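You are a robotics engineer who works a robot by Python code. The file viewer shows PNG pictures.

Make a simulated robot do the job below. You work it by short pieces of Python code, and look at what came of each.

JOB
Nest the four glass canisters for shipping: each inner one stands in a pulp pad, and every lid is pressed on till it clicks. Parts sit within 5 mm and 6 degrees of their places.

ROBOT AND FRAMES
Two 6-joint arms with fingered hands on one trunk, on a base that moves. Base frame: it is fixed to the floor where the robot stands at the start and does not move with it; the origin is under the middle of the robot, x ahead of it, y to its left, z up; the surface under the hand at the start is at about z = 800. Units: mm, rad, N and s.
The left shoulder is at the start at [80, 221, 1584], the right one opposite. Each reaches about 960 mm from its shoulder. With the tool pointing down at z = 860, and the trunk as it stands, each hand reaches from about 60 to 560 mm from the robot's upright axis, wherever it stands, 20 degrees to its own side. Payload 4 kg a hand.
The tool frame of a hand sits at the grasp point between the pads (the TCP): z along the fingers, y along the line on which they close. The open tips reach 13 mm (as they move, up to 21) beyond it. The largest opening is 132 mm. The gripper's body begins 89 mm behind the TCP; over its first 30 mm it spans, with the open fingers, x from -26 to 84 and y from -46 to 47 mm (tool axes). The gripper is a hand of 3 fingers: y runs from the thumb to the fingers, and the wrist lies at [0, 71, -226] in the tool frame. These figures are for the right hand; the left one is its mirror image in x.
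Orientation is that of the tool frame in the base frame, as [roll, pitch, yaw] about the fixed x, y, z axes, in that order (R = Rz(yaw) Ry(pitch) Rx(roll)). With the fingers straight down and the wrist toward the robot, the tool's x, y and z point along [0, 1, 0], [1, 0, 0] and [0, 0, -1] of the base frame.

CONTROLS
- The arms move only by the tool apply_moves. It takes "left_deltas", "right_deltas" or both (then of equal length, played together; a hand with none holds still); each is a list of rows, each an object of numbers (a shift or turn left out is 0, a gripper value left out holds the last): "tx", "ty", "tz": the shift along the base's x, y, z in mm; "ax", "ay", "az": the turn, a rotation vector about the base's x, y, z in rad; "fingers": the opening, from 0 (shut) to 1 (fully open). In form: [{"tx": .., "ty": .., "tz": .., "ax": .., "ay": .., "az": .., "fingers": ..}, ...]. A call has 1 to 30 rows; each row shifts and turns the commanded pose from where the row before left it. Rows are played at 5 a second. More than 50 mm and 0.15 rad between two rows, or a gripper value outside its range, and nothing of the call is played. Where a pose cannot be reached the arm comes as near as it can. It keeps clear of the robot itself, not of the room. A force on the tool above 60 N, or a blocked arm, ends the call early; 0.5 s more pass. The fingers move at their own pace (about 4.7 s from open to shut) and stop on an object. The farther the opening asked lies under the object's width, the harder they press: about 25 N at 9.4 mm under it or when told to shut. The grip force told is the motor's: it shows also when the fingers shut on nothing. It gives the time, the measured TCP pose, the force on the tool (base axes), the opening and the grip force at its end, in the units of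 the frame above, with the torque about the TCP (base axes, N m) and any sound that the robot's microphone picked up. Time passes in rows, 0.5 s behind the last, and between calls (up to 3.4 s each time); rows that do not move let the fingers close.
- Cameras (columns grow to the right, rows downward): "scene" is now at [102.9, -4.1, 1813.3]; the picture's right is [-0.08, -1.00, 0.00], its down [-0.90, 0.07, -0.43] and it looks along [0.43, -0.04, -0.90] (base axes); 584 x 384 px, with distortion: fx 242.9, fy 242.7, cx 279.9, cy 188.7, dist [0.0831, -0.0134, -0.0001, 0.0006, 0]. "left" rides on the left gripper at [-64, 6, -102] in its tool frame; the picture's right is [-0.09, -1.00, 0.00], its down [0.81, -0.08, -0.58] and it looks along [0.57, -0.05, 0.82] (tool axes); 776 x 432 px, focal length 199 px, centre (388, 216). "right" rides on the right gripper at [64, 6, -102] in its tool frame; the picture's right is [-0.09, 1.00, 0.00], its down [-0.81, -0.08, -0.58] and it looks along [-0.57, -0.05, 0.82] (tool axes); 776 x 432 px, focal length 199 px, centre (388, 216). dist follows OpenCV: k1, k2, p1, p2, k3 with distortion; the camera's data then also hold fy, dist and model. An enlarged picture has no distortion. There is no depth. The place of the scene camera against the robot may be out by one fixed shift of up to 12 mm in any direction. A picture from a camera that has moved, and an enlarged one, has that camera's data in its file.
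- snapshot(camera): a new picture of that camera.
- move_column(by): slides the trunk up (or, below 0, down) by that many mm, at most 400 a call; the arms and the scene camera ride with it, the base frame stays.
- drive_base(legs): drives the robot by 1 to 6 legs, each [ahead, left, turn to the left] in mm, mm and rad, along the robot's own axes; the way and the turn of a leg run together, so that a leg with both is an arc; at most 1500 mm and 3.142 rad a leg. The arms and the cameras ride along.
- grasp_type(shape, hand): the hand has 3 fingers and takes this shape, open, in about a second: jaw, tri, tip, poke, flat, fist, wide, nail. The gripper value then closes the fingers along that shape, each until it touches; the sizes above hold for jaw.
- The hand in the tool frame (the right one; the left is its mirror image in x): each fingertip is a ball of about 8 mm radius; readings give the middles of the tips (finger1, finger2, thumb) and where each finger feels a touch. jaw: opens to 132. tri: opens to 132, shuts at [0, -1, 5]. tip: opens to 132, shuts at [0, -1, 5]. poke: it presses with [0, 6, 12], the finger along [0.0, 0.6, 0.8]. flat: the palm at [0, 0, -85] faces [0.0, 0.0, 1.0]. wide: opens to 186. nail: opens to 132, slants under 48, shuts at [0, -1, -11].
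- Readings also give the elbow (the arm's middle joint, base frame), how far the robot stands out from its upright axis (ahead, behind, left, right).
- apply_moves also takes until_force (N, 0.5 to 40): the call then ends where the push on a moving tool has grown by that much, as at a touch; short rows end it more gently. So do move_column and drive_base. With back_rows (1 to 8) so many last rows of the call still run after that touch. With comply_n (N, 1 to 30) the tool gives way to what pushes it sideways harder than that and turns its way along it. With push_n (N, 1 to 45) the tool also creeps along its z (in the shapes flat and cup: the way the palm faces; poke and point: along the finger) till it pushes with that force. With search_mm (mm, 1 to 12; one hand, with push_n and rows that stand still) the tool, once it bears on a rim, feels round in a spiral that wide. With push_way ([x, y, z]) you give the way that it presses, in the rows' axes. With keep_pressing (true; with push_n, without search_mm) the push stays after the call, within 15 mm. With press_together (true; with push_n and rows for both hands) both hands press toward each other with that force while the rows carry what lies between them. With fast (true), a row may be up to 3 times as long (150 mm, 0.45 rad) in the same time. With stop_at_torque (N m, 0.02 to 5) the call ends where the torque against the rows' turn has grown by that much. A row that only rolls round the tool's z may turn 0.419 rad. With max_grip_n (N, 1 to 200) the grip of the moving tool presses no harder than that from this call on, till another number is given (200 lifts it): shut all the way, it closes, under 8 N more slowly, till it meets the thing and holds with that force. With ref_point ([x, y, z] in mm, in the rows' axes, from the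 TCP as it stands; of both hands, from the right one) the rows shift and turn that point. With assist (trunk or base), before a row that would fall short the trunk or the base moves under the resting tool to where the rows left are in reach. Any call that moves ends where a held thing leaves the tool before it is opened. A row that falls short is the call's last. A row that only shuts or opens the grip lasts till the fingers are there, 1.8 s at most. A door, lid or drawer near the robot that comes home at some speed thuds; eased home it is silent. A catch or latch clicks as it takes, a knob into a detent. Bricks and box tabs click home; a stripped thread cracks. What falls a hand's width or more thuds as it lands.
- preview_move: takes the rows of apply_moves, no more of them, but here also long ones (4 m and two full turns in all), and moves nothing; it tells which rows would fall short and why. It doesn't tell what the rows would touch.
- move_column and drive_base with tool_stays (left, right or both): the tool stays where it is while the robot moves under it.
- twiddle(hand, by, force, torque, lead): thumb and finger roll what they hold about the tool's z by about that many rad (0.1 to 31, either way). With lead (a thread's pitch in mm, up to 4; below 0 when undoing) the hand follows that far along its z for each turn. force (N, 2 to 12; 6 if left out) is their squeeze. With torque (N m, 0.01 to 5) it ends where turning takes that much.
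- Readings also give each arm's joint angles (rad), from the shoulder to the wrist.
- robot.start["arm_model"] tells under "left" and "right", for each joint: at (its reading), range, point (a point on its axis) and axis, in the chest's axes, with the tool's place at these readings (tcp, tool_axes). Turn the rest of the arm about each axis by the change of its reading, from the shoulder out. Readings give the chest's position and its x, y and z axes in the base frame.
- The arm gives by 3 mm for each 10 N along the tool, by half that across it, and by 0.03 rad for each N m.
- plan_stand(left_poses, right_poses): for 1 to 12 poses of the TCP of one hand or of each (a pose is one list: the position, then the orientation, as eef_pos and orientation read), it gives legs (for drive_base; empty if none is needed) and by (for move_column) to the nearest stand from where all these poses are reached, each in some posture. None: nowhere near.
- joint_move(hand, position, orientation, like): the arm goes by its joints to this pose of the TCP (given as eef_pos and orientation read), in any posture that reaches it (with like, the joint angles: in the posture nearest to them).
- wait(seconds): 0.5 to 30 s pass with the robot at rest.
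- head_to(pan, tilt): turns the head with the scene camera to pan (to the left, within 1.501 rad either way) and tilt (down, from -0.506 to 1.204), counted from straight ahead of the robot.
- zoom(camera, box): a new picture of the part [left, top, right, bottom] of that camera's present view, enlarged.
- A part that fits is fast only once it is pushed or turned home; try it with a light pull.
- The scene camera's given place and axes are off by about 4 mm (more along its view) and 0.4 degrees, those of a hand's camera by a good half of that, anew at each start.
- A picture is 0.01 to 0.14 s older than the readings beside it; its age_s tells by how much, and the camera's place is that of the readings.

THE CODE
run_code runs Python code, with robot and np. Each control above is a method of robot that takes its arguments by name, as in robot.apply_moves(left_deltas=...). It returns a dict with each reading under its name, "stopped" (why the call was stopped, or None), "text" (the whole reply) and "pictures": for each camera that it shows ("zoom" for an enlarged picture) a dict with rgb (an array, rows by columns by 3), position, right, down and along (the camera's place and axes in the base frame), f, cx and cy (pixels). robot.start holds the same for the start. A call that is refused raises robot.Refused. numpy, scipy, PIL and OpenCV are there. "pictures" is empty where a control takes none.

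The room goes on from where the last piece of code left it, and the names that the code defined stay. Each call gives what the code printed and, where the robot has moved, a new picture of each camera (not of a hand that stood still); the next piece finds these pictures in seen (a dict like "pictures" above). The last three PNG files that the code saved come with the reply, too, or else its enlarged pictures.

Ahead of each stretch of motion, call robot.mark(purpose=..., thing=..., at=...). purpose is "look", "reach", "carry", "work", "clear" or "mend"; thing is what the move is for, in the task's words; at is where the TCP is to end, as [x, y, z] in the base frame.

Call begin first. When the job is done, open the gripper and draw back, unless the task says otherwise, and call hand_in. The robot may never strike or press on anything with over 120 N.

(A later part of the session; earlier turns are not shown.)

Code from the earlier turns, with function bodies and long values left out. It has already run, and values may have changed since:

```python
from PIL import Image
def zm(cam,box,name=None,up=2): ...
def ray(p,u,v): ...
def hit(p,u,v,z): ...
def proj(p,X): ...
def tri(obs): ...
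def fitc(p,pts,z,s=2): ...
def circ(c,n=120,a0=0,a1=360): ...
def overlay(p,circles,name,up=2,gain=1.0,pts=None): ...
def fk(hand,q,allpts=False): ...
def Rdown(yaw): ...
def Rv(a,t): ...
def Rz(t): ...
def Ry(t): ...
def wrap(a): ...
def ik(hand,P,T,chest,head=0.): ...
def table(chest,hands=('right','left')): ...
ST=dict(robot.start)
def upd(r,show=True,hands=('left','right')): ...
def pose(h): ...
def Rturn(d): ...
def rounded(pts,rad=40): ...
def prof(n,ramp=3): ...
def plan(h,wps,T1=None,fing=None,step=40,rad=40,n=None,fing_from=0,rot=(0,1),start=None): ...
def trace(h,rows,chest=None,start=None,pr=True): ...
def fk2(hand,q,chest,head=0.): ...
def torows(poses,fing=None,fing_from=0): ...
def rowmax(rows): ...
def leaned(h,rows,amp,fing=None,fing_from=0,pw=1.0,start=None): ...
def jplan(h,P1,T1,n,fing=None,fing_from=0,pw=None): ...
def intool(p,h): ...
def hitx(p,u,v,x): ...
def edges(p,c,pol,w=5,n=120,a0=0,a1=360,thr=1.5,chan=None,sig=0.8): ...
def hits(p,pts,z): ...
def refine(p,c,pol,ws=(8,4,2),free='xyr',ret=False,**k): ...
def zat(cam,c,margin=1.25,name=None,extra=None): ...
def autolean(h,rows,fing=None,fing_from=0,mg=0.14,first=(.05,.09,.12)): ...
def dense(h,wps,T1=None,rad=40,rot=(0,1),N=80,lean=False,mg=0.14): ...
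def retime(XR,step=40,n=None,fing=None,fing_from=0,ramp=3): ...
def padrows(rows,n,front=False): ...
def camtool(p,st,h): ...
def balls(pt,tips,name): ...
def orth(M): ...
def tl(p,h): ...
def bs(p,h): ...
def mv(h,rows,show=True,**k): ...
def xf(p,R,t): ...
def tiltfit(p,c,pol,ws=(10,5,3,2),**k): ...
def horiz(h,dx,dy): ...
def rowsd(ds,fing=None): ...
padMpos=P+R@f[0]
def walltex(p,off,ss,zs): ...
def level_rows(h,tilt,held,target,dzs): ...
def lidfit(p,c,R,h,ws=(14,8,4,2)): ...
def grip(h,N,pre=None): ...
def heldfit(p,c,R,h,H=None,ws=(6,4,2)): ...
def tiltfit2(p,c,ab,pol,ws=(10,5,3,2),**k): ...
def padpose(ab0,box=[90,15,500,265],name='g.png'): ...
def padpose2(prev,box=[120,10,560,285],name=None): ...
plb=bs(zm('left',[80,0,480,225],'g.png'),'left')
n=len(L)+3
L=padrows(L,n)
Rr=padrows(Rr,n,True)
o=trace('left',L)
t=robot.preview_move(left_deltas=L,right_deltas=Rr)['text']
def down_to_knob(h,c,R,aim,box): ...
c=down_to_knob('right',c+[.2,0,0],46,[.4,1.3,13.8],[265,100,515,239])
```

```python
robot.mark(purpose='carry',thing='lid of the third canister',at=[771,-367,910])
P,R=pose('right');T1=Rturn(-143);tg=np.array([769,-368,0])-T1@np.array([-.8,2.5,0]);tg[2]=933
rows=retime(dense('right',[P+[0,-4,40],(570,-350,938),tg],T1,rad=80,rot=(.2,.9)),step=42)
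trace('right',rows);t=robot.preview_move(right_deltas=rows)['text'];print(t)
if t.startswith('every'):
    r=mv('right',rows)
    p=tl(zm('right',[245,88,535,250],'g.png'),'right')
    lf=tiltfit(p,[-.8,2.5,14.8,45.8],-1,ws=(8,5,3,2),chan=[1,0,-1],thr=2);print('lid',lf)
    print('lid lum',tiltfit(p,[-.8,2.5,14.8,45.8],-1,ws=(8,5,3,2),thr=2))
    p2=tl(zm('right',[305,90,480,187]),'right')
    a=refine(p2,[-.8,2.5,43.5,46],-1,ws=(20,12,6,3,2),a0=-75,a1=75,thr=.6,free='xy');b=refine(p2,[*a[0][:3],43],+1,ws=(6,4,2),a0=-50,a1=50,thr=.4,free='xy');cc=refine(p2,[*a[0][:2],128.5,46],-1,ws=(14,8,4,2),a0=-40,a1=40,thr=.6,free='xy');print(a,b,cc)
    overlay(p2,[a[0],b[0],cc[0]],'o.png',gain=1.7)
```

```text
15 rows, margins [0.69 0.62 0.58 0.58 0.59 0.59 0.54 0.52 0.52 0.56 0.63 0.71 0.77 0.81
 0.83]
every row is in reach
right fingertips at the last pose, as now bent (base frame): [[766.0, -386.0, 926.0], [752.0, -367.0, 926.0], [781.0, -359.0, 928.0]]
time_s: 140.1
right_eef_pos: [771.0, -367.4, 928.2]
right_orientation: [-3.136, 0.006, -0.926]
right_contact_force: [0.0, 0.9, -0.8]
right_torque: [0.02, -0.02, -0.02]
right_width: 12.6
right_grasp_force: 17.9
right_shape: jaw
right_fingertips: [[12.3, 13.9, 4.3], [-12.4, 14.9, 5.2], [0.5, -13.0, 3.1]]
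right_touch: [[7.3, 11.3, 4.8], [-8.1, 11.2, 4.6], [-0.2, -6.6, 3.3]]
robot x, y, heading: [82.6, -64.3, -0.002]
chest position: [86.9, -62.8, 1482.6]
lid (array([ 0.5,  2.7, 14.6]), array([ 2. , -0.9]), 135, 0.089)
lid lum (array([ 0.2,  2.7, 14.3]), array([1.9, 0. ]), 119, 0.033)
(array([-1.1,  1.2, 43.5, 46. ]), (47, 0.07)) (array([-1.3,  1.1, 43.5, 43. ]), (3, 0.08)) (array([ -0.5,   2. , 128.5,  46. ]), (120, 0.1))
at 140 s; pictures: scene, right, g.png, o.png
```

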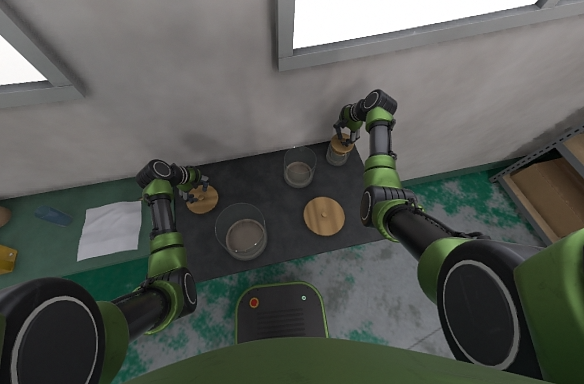

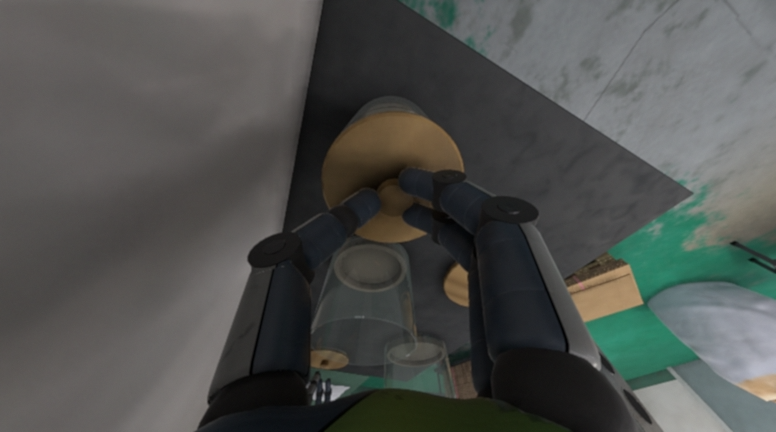

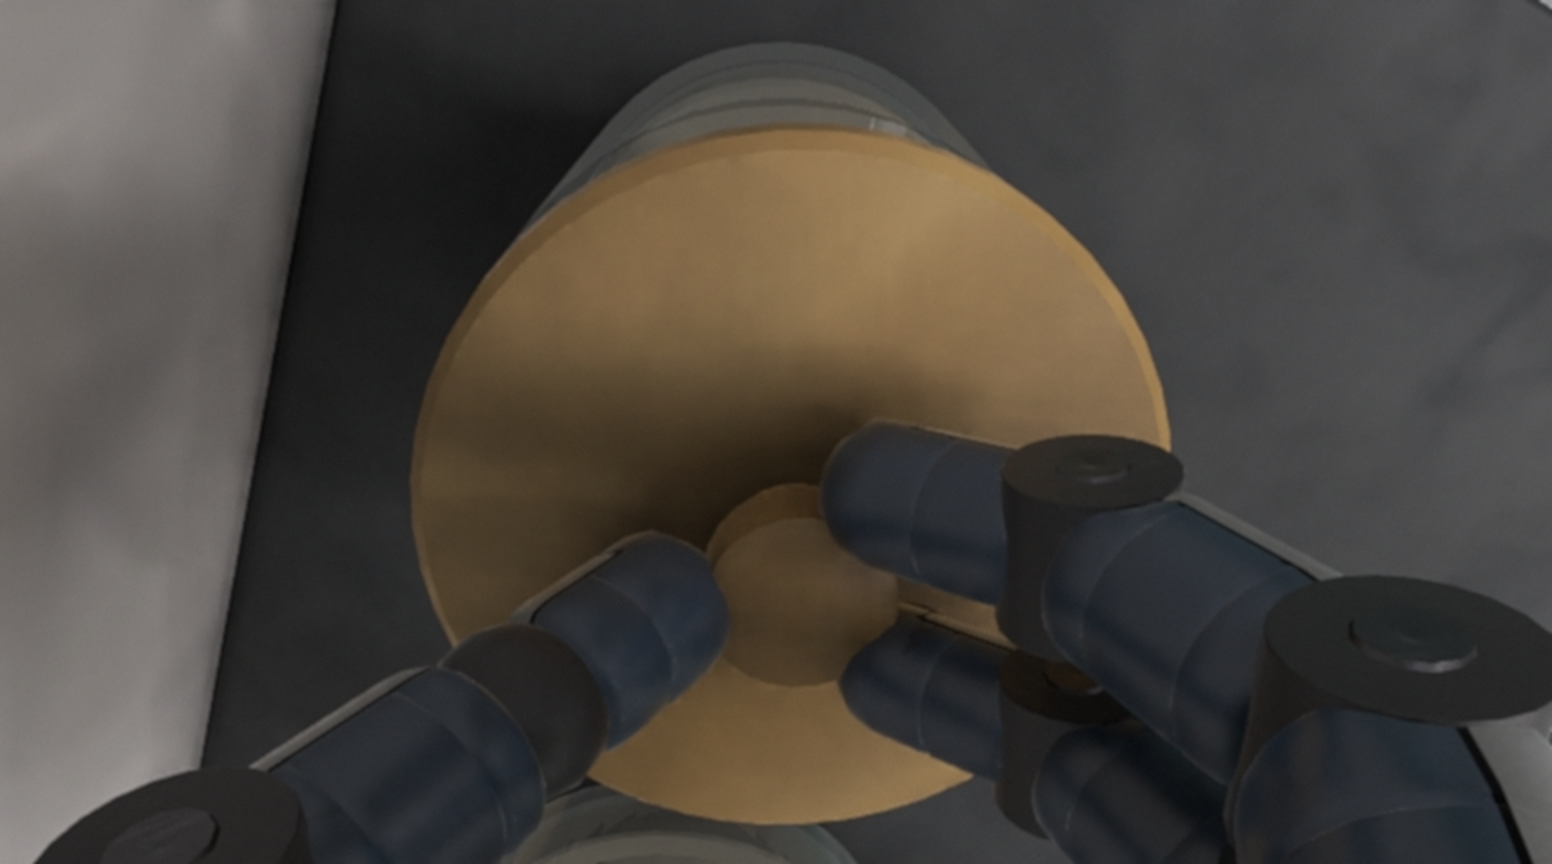

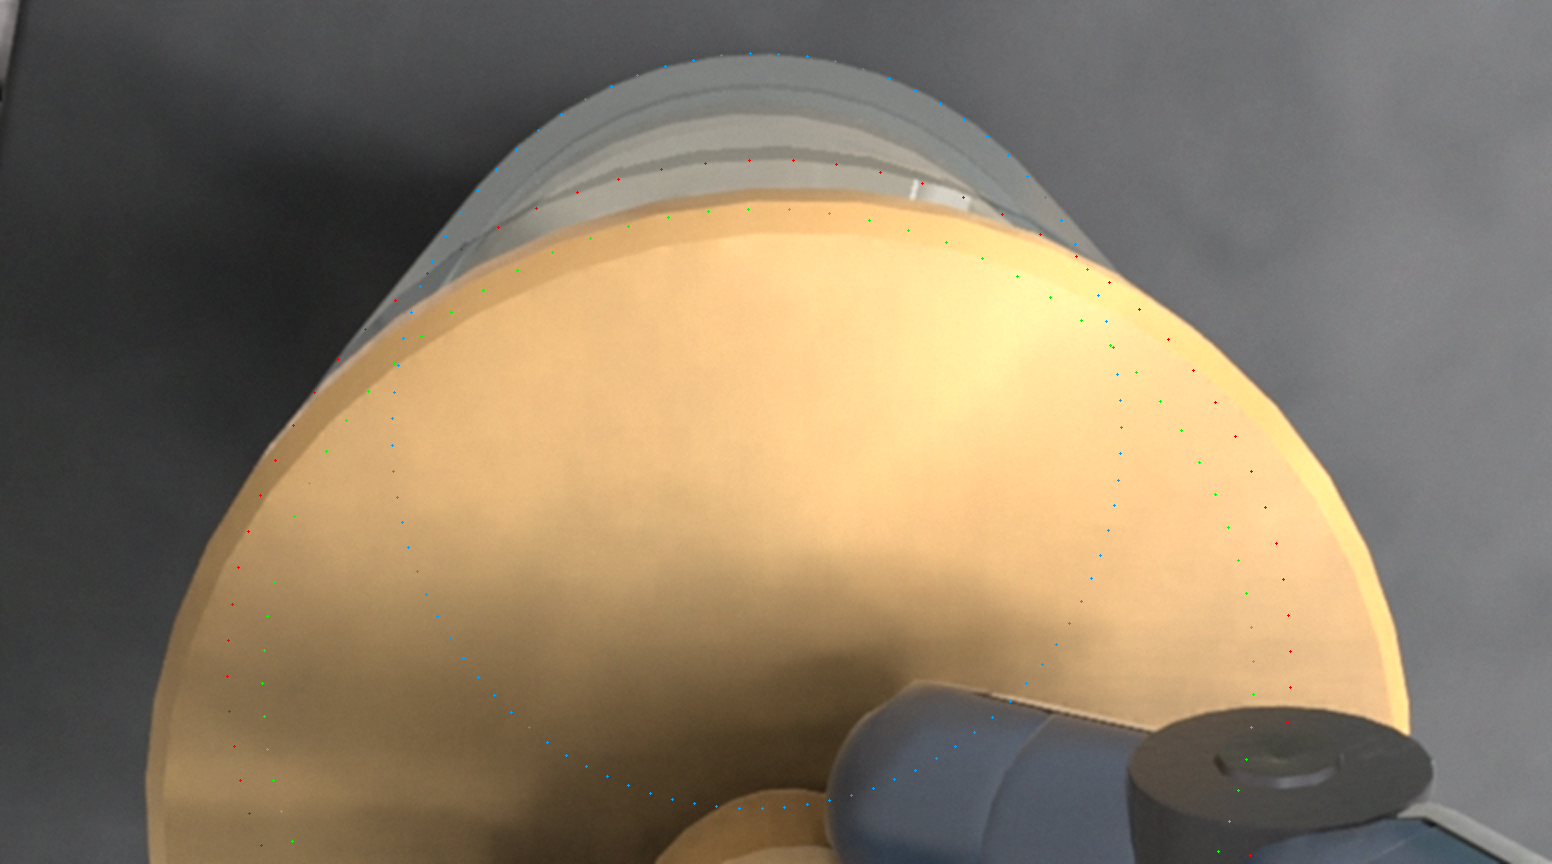

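```python
r=mv('right',level_rows('right',(1.9,-.2),(.2,2.7,14.3),(-.6,1.4,38.7),[2.5,3.5,3.5,3,2,2,1.5,1.5,1,1,1,1]),until_force=4)
p=tl(zm('right',[245,88,535,250],'g.png'),'right')
lf=tiltfit(p,[0,2.7,14.3,45.8],-1,ws=(8,5,3,2),thr=2);print('lid',lf)
print('foot',refine(p,[0,0,106,46],-1,ws=(14,8,4,2),a0=-45,a1=45,thr=.6,free='xy'))
q=bs(zm('left',[670,310,776,420],'side.png'),'left')
```

```text
gap 24.5 shift [0.9 2.1] turn deg [-1.8  1.4  0. ]
time_s: 143.3
right_eef_pos: [773.4, -364.7, 910.7]
right_orientation: [3.106, -0.006, -0.925]
right_contact_force: [-0.9, -0.2, 0.9]
right_torque: [0.03, -0.02, 0.0]
right_width: 13.5
right_grasp_force: 18.0
right_shape: jaw
right_fingertips: [[12.3, 13.9, 4.3], [-12.4, 14.9, 5.2], [0.5, -13.0, 3.1]]
right_touch: [[6.2, 11.4, 4.9], [-8.3, 10.4, 5.1], [-1.0, -7.8, 4.1]]
robot x, y, heading: [82.6, -64.3, -0.002]
chest position: [86.7, -62.7, 1482.5]
stopped in row 12 (right hand): the force on the tool changed by as much as was asked; the commanded pose now lies on the row's line, as far along as the tool got
lid (array([ 0.1,  2.8, 14. ]), array([ 1.8, -0.5]), 122, 0.022)
foot (array([-1.20e+00,  1.00e-01,  1.06e+02,  4.60e+01]), (120, 0.0))
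at 143 s; pictures: scene, right, g.png, side.png
```

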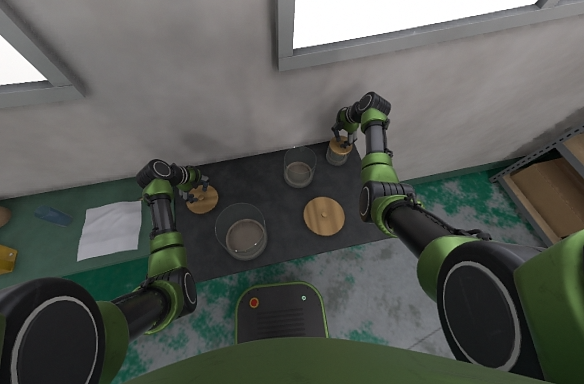

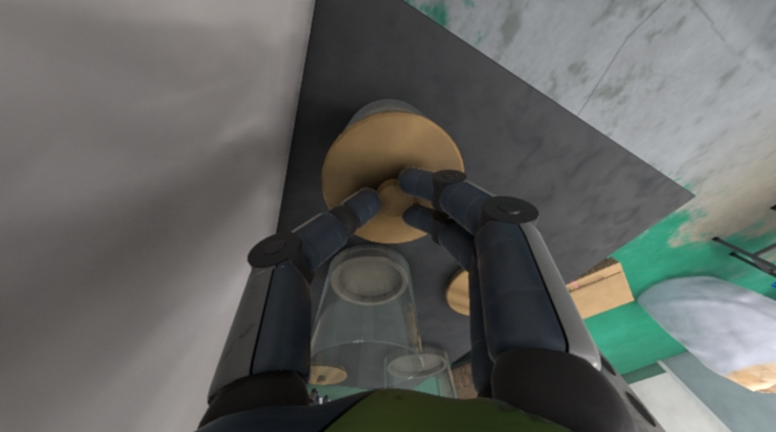

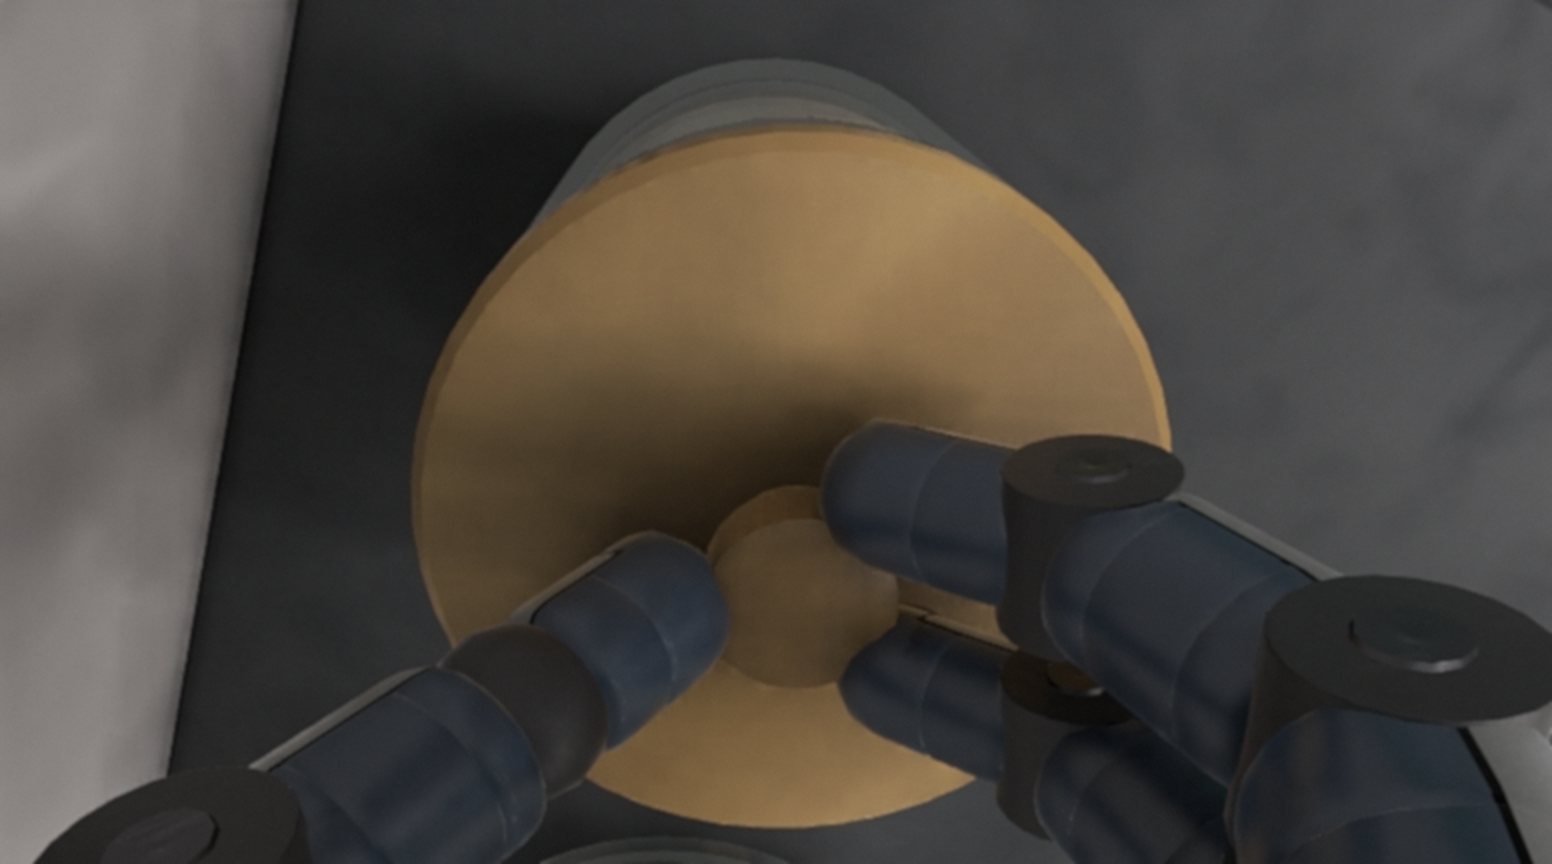

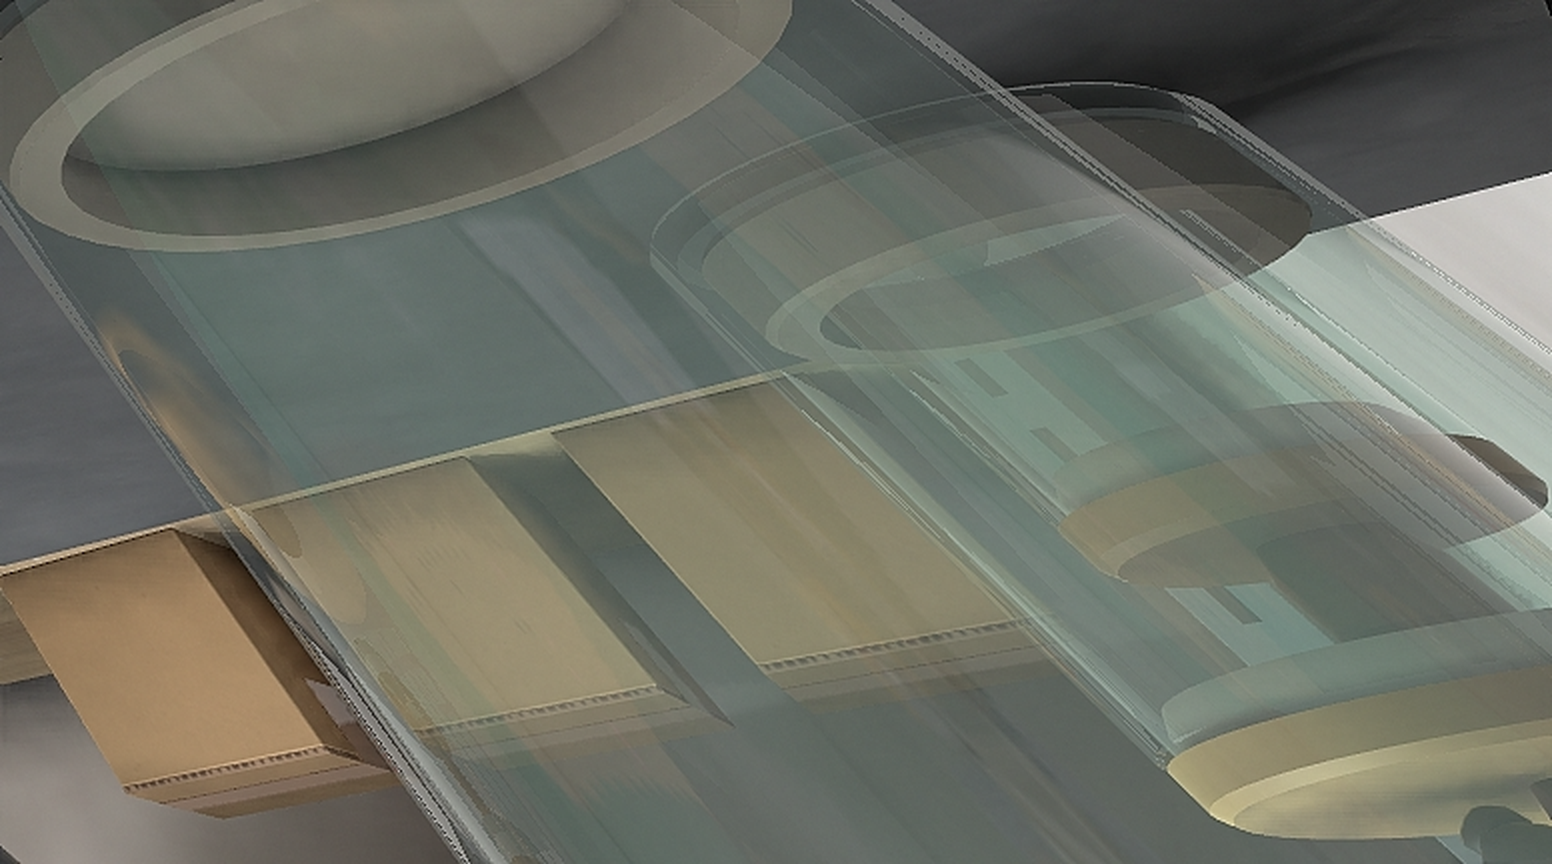

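```python
robot.mark(purpose='work',thing='lid of the third canister',at=[773,-365,908])
r=mv('right',[dict(tz=-1.5)]*10,until_force=25)
p=tl(zm('right',[245,88,535,250],'g.png'),'right')
lf=tiltfit(p,[0,2.7,13.5,45.8],-1,ws=(8,5,3,2),thr=2);print('lid',lf)
print('foot',refine(p,[0,0,104,46],-1,ws=(14,8,4,2),a0=-45,a1=45,thr=.6,free='xy'))
q=bs(zm('left',[670,310,776,420],'side.png'),'left')
```

```text
time_s: 145.6
right_eef_pos: [774.4, -364.9, 905.5]
right_orientation: [3.112, -0.01, -0.927]
right_contact_force: [-2.2, -0.8, 20.5]
right_torque: [-0.02, 0.11, -0.03]
right_width: 16.5
right_grasp_force: 18.3
right_shape: jaw
right_fingertips: [[12.3, 15.2, 4.8], [-12.4, 17.7, 4.9], [0.2, -10.3, 2.2]]
right_touch: [[8.3, 11.1, 3.2], [-8.6, 13.2, 4.9], [-1.5, -6.4, 4.4]]
robot x, y, heading: [82.6, -64.3, -0.002]
chest position: [81.0, -59.4, 1482.5]
heard: snap
lid (array([-0.3,  4.6, 11.1]), array([ 1.6, -0.7]), 118, 0.033)
foot (array([ -1.8,   2. , 104. ,  46. ]), (120, 0.07))
at 146 s; pictures: scene, right, g.png, side.png
```

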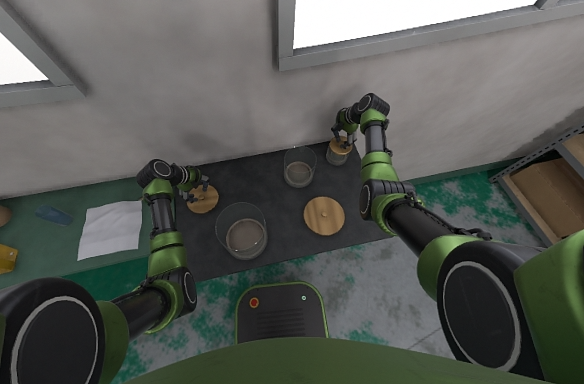

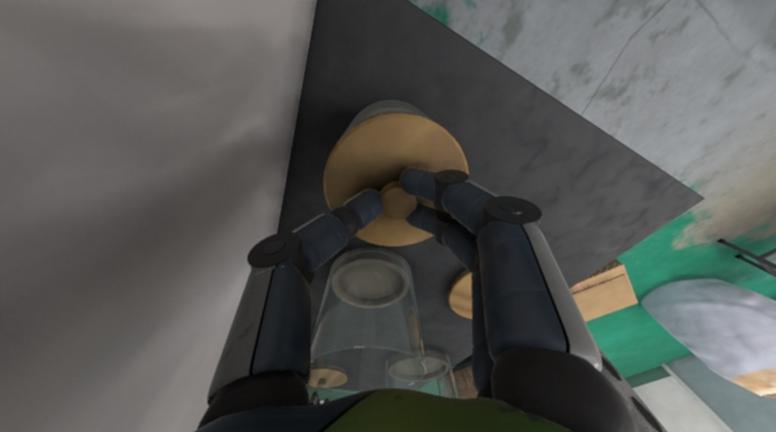

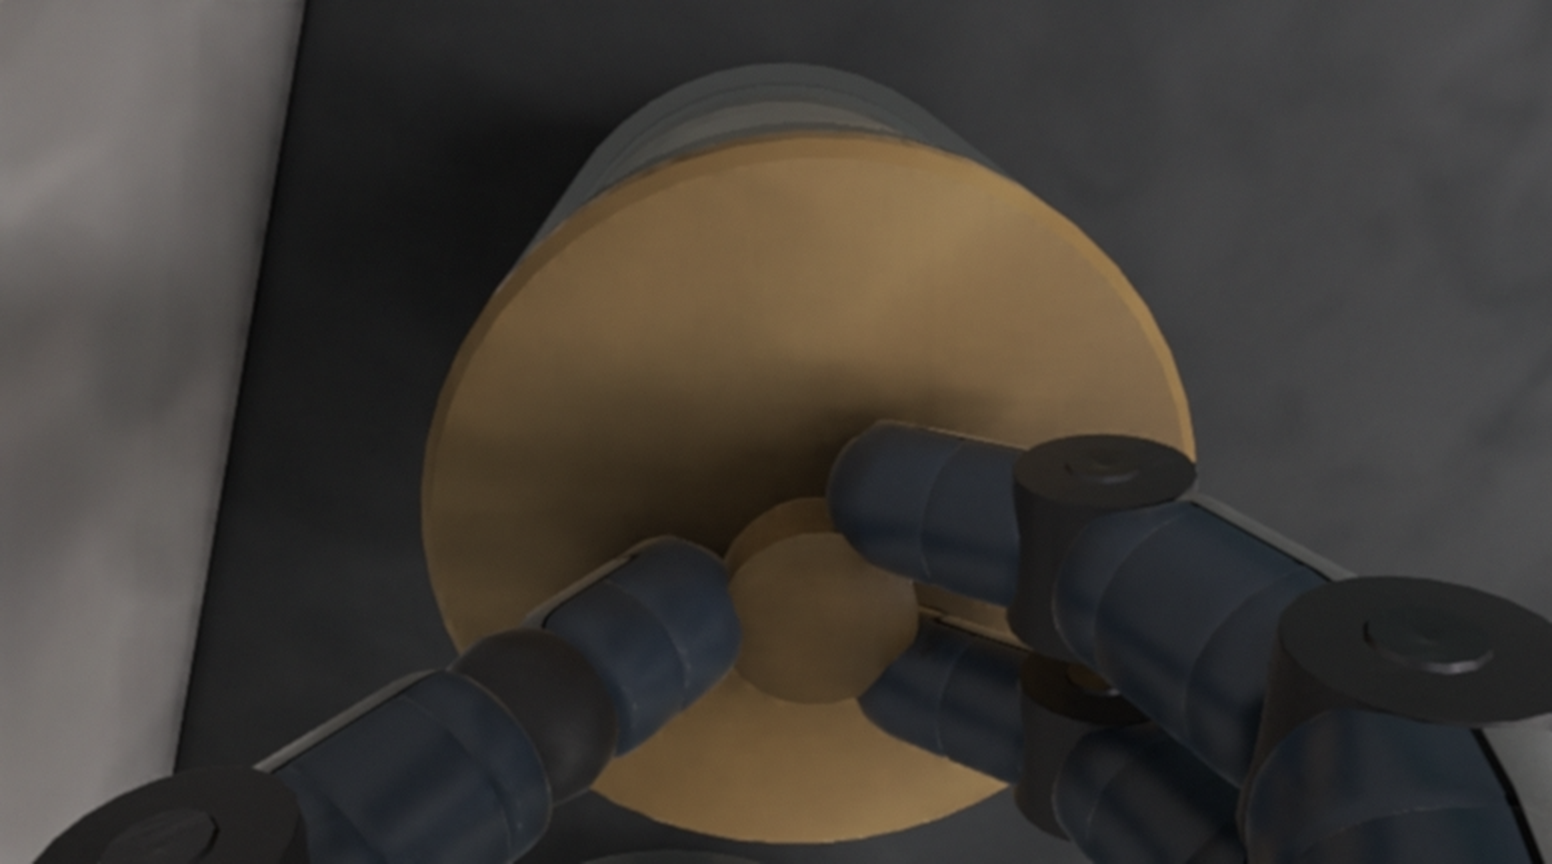

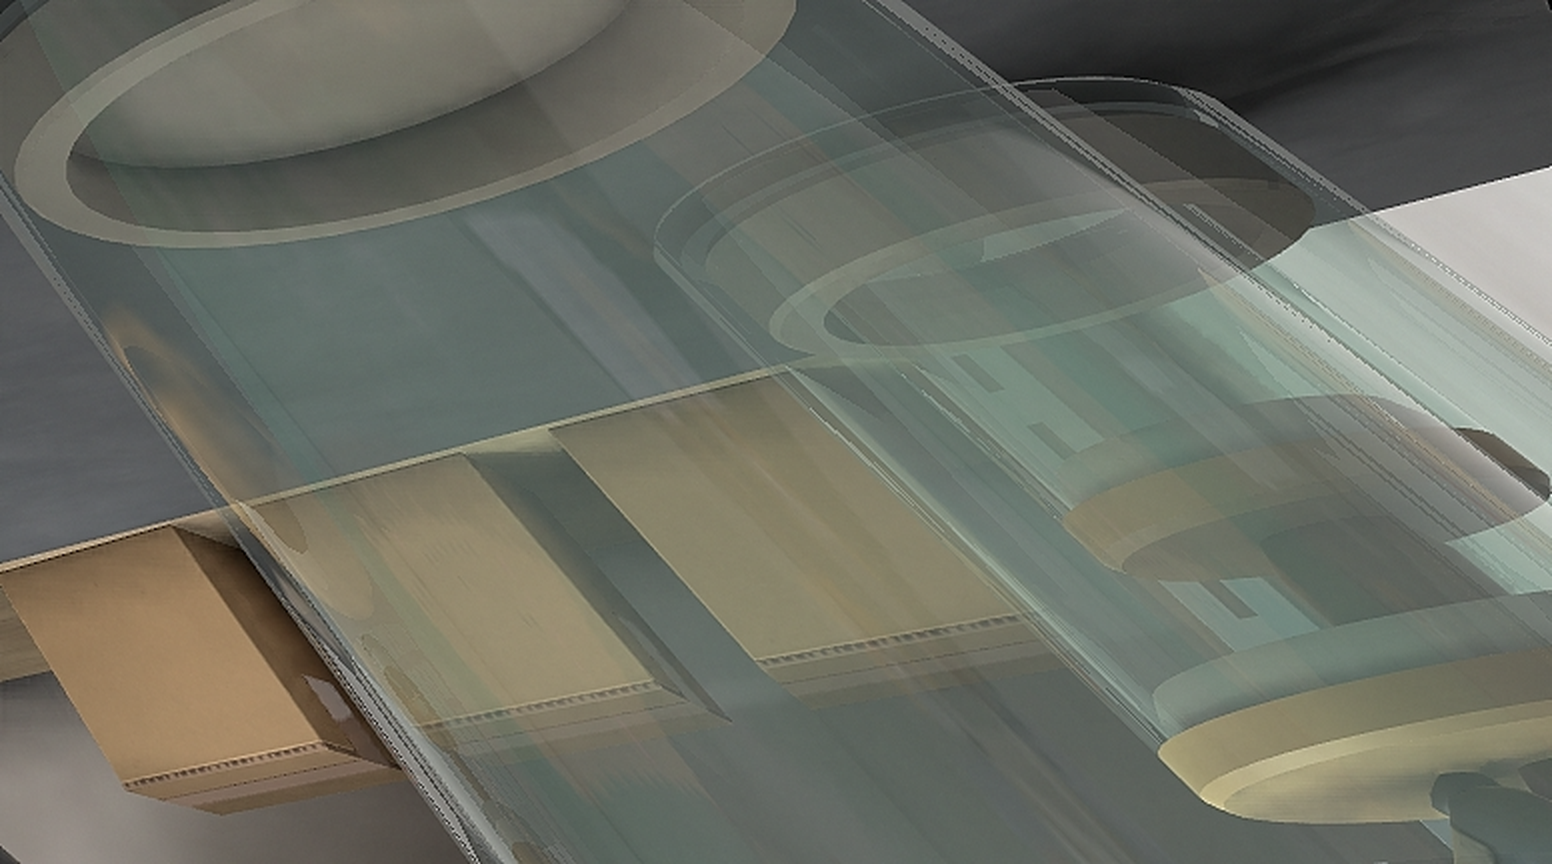

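```python
robot.mark(purpose='carry',thing='third canister',at=[694,-187,917])
r=mv('right',[dict(tz=x) for x in (4,5,5,6,6)],max_grip_n=20)
p=tl(zm('right',[245,88,535,250],'g.png'),'right')
lf=tiltfit(p,[0,3.5,13.5,45.8],-1,ws=(10,5,3,2),thr=2);print('lid',lf)
ft=refine(p,[-1,1,lf[0][2]+91,46],-1,ws=(14,8,4,2),a0=-45,a1=45,thr=.6,free='xyz');print('foot',ft)
P,R=pose('right');T1=Rz(np.radians(8))@R;tg=padMpos-T1@np.array([*lf[0][:2],14.]);tg[2]=1050
rows=retime(dense('right',[P+[-6,10,70],[752,-330,1055],tg],T1,rad=40),step=26)
o=trace('right',rows);print([np.round(x[0]).tolist() for x in o]);t=robot.preview_move(right_deltas=rows)['text'];print(t)
```

```text
time_s: 147.2
right_eef_pos: [772.5, -364.8, 919.1]
right_orientation: [3.106, -0.005, -0.924]
right_contact_force: [-0.3, 0.4, -4.2]
right_torque: [0.03, 0.01, 0.04]
right_width: 15.7
right_grasp_force: 20.1
right_shape: jaw
right_fingertips: [[12.1, 15.2, 5.3], [-12.7, 17.6, 4.5], [0.2, -12.1, 1.1]]
right_touch: [[8.2, 12.2, 4.3], [-8.1, 13.5, 3.9], [-1.1, -5.5, 3.8]]
robot x, y, heading: [82.6, -64.3, -0.002]
chest position: [85.6, -62.3, 1483.8]
lid (array([-0.1,  4. , 12.7]), array([2.8, 0.2]), 111, 0.024)
foot (array([ -0. ,  -0.3, 100. ,  46. ]), (120, 0.0))
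14 rows, margins [0.83 0.8  0.74 0.67 0.6  0.54 0.49 0.48 0.48 0.48 0.48 0.47 0.45 0.45]
[[772.0, -364.0, 924.0], [771.0, -362.0, 938.0], [769.0, -359.0, 960.0], [766.0, -354.0, 985.0], [762.0, -347.0, 1010.0], [756.0, -337.0, 1033.0], [748.0, -320.0, 1049.0], [739.0, -296.0, 1054.0], [729.0, -272.0, 1053.0], [720.0, -248.0, 1052.0], [710.0, -224.0, 1051.0], [702.0, -203.0, 1051.0], [697.0, -191.0, 1050.0], [695.0, -186.0, 1050.0]]
every row is in reach
right fingertips at the last pose, as now bent (base frame): [[692.0, -206.0, 1047.0], [674.0, -190.0, 1047.0], [703.0, -178.0, 1049.0]]
at 147 s; pictures: scene, right, g.png
```

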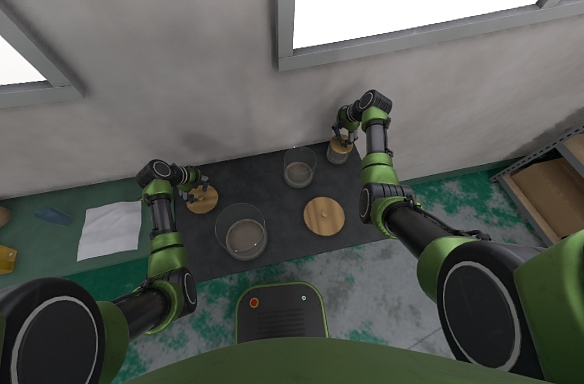

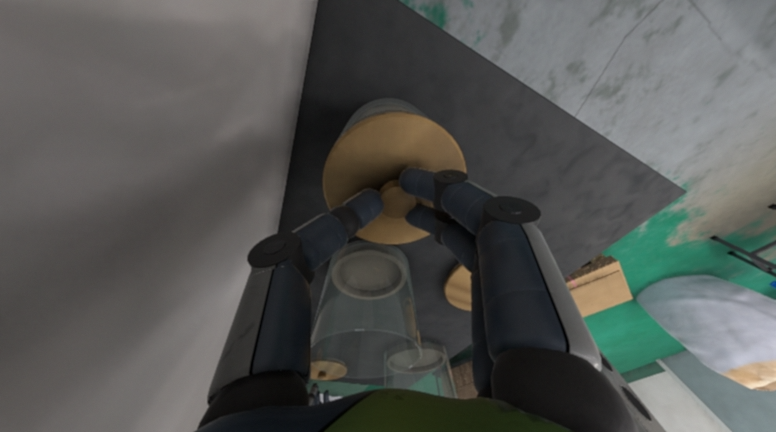

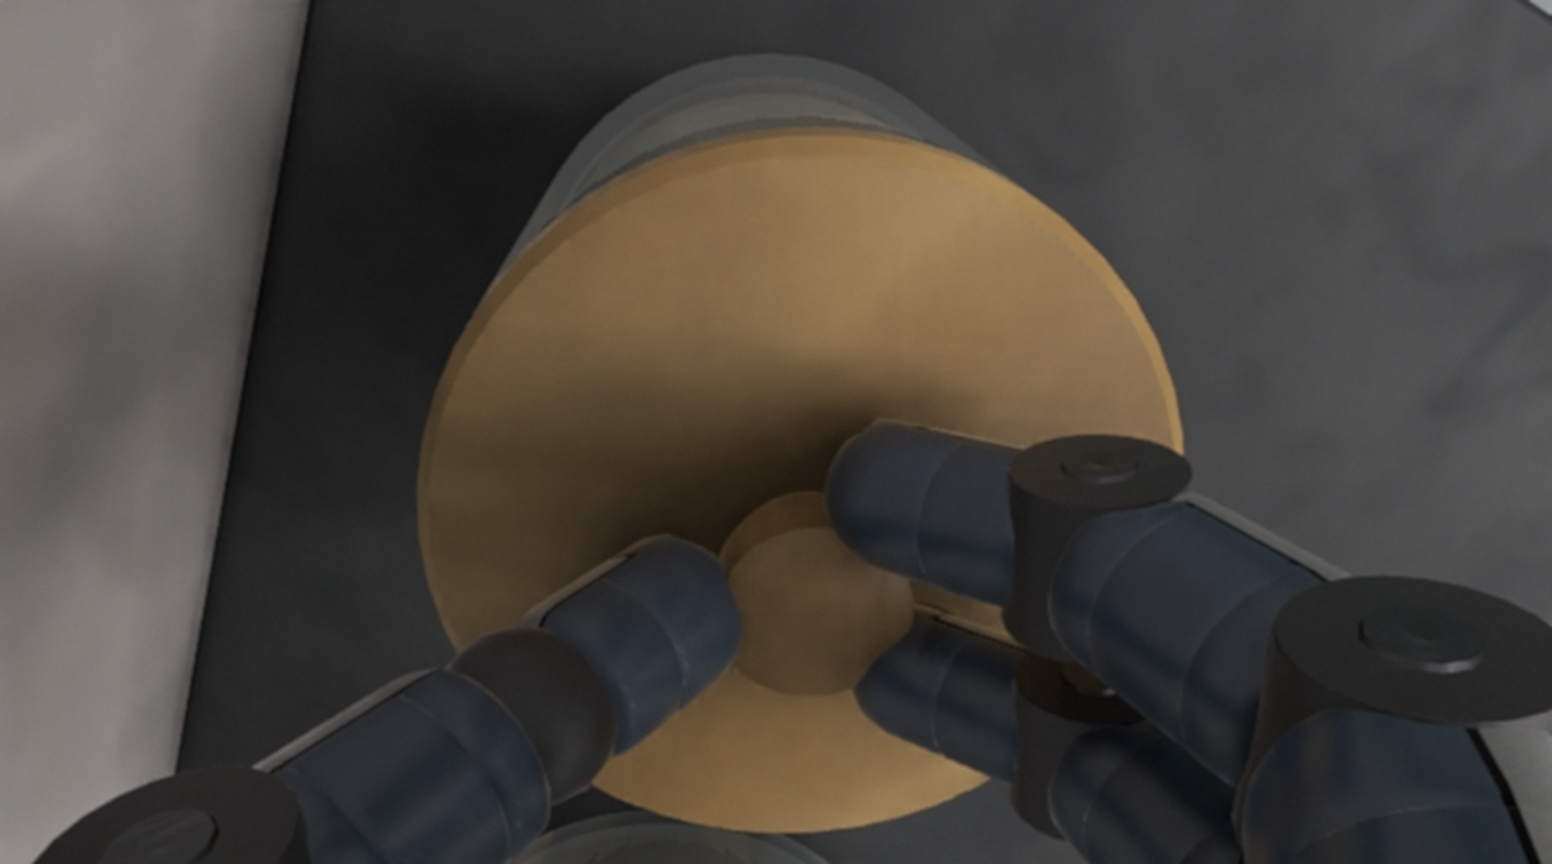

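```python
import inspect
print(len(rows)); 
P=np.array(pose('right')[0]) if isinstance(pose('right'),tuple) else None
print(pose('right'))
for r_ in rows:
    P=P+np.array([r_.get('tx',0),r_.get('ty',0),r_.get('tz',0)])
    print(np.round(P,1),{k:round(v,3) for k,v in r_.items() if k[0] in 'af'})
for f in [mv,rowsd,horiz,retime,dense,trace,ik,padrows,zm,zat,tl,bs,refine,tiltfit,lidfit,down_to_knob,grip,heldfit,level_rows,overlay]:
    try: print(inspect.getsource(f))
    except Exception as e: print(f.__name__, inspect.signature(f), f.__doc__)
```

```text
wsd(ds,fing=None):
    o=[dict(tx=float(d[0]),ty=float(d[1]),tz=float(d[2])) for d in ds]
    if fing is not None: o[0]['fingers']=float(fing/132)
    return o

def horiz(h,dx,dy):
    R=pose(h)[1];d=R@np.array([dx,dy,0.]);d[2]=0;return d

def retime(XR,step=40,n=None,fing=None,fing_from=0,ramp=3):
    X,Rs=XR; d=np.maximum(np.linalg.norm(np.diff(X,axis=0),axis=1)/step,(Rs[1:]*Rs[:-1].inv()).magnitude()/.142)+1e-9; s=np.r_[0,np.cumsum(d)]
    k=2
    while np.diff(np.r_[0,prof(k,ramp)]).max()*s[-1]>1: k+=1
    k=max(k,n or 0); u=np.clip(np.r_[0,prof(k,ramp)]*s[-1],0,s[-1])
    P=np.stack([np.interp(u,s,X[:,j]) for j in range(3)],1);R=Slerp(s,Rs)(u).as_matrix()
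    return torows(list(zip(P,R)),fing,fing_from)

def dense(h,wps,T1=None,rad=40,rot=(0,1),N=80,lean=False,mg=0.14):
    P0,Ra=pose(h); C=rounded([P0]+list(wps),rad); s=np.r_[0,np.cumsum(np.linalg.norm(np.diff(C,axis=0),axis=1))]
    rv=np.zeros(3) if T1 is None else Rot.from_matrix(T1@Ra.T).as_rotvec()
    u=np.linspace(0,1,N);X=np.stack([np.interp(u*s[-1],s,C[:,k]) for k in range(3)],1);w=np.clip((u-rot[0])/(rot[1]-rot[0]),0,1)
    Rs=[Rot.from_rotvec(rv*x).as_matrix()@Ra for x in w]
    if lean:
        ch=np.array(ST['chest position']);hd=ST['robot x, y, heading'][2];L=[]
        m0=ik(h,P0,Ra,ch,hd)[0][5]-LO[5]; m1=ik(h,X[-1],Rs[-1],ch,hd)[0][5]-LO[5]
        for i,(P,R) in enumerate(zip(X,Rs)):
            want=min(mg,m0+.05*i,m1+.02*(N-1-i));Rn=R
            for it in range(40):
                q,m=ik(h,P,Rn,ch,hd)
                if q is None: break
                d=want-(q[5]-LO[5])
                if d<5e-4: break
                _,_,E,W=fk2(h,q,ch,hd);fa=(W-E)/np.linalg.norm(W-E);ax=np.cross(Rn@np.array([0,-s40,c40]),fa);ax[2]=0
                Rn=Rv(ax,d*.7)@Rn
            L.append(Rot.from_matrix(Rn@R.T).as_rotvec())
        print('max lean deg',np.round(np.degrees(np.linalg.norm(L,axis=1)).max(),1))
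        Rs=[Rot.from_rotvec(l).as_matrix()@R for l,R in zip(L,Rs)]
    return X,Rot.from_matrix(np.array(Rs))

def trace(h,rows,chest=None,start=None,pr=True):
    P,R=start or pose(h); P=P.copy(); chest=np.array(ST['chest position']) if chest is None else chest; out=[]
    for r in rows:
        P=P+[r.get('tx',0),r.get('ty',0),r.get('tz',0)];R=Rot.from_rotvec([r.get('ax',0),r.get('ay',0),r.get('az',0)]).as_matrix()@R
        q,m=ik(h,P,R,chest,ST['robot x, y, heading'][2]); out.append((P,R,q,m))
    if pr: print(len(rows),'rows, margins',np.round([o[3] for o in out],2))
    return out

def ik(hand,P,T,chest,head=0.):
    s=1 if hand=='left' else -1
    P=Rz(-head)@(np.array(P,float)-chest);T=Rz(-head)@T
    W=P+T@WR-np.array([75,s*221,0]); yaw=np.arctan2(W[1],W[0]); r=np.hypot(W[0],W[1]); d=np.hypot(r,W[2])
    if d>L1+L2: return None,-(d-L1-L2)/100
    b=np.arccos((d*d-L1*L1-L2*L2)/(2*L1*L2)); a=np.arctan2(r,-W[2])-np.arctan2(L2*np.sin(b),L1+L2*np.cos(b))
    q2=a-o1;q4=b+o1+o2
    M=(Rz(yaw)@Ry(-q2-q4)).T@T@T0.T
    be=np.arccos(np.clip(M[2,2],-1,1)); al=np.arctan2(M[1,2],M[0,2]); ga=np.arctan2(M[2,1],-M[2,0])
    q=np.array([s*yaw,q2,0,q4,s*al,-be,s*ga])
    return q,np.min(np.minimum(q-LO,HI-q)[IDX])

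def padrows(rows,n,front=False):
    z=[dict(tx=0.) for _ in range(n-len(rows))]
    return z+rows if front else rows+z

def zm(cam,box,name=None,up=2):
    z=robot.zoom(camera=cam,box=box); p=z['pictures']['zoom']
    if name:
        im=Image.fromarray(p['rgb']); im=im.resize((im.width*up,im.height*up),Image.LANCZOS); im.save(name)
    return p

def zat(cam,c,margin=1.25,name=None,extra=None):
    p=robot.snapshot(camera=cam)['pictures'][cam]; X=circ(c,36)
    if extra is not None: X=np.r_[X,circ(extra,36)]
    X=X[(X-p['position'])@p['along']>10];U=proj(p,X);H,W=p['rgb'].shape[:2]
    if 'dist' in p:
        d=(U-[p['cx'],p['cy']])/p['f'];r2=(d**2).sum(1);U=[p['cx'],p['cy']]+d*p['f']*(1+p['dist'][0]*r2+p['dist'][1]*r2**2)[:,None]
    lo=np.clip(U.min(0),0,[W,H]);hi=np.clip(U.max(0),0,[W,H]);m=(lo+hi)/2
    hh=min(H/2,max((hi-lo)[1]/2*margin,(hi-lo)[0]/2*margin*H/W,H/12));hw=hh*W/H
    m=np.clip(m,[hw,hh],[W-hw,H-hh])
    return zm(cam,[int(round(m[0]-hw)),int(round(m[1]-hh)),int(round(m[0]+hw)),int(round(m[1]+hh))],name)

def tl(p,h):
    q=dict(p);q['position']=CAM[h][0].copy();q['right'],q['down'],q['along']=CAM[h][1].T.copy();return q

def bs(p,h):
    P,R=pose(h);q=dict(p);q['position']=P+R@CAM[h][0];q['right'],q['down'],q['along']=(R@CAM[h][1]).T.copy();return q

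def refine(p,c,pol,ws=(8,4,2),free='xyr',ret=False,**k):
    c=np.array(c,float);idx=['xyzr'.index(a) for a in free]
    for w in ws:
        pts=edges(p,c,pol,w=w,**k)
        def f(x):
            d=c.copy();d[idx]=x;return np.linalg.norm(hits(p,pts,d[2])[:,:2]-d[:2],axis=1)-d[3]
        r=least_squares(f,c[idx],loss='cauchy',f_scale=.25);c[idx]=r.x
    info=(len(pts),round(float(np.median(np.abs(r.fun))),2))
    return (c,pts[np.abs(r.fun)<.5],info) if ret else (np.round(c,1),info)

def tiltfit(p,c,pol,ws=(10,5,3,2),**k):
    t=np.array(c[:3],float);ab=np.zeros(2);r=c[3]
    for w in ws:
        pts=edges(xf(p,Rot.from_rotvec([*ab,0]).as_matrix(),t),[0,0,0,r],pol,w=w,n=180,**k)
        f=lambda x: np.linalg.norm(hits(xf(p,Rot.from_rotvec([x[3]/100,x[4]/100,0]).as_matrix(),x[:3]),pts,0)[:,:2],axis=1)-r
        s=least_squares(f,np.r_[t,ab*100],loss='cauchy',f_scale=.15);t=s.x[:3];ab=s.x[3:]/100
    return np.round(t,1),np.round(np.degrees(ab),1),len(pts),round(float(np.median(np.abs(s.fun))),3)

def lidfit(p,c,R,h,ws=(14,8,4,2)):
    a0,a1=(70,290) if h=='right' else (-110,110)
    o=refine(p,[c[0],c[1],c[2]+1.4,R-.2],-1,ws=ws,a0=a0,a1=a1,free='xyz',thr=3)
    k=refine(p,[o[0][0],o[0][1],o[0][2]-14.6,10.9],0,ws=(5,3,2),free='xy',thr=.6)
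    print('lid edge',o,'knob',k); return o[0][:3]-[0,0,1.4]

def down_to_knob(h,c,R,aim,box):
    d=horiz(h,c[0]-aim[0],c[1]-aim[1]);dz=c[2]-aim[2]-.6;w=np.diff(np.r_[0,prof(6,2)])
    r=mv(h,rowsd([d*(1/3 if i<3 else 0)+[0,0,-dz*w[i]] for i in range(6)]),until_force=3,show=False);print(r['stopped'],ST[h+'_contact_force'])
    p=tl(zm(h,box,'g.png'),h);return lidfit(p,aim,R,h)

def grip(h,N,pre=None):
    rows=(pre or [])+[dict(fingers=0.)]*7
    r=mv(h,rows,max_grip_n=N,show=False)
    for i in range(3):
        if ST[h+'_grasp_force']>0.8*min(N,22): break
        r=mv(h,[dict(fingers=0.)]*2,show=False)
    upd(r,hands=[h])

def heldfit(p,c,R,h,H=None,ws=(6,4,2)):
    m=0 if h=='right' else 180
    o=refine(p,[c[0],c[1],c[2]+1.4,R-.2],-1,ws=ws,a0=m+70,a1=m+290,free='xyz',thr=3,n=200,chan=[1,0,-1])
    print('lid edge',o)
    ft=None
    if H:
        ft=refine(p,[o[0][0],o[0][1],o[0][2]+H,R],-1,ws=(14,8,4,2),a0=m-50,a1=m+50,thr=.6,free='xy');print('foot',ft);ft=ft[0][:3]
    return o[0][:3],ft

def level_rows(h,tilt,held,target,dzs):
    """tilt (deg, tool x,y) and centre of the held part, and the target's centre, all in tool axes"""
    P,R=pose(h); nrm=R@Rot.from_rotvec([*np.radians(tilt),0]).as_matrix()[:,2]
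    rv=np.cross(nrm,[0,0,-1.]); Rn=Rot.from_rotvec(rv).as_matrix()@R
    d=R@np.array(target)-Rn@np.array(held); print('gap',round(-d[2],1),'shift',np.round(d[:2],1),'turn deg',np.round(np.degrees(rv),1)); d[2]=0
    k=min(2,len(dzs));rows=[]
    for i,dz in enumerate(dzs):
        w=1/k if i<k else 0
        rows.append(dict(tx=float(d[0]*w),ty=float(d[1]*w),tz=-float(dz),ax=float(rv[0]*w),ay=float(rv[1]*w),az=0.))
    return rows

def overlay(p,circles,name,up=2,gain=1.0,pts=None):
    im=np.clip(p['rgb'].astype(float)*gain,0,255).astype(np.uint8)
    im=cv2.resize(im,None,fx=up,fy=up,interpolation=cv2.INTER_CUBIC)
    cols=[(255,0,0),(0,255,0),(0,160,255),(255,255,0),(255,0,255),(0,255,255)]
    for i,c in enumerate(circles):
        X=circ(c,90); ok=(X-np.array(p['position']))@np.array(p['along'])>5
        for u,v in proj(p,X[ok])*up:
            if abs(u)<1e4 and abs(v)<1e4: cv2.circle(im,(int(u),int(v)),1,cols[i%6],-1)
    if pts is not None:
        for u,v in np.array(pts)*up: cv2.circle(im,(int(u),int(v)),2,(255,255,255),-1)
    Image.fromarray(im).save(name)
at 147 s; pictures: none, as the robot has not moved
```

```python
P=np.array(pose('right')[0])
for r_ in rows:
    P=P+np.array([r_.get('tx',0),r_.get('ty',0),r_.get('tz',0)])
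    print(np.round(P,1),{k:round(v,3) for k,v in r_.items() if k[0] in 'af'})
p=robot.snapshot(camera='scene')['pictures']['scene'];Image.fromarray(p['rgb']).resize((1168,768),Image.LANCZOS).save('s.png')
```

```text
[ 772.1 -364.1  924.2] {'ax': -0.0, 'ay': 0.0, 'az': 0.002}
[ 770.9 -362.1  937.8] {'ax': 0.0, 'ay': -0.0, 'az': 0.007}
[ 769.  -358.9  959.9] {'ax': 0.0, 'ay': 0.0, 'az': 0.011}
[ 765.9 -353.8  985. ] {'ax': -0.0, 'ay': 0.0, 'az': 0.012}
[ 761.8 -346.8 1009.5] {'ax': 0.0, 'ay': -0.0, 'az': 0.012}
[ 756.4 -337.1 1032.8] {'ax': 0.0, 'ay': 0.0, 'az': 0.012}
[ 748.3 -319.6 1049.4] {'ax': -0.0, 'ay': 0.0, 'az': 0.012}
[ 738.7 -296.3 1053.8] {'ax': 0.0, 'ay': -0.0, 'az': 0.012}
[ 729.2 -272.2 1053. ] {'ax': 0.0, 'ay': 0.0, 'az': 0.012}
[ 719.8 -248.2 1052.2] {'ax': -0.0, 'ay': 0.0, 'az': 0.012}
[ 710.3 -224.2 1051.3] {'ax': 0.0, 'ay': -0.0, 'az': 0.012}
[ 702.1 -203.3 1050.6] {'ax': -0.0, 'ay': 0.0, 'az': 0.011}
[ 697.  -190.5 1050.2] {'ax': -0.0, 'ay': 0.0, 'az': 0.007}
[ 695.1 -185.7 1050. ] {'ax': 0.0, 'ay': -0.0, 'az': 0.002}
at 147 s; pictures: s.png
```

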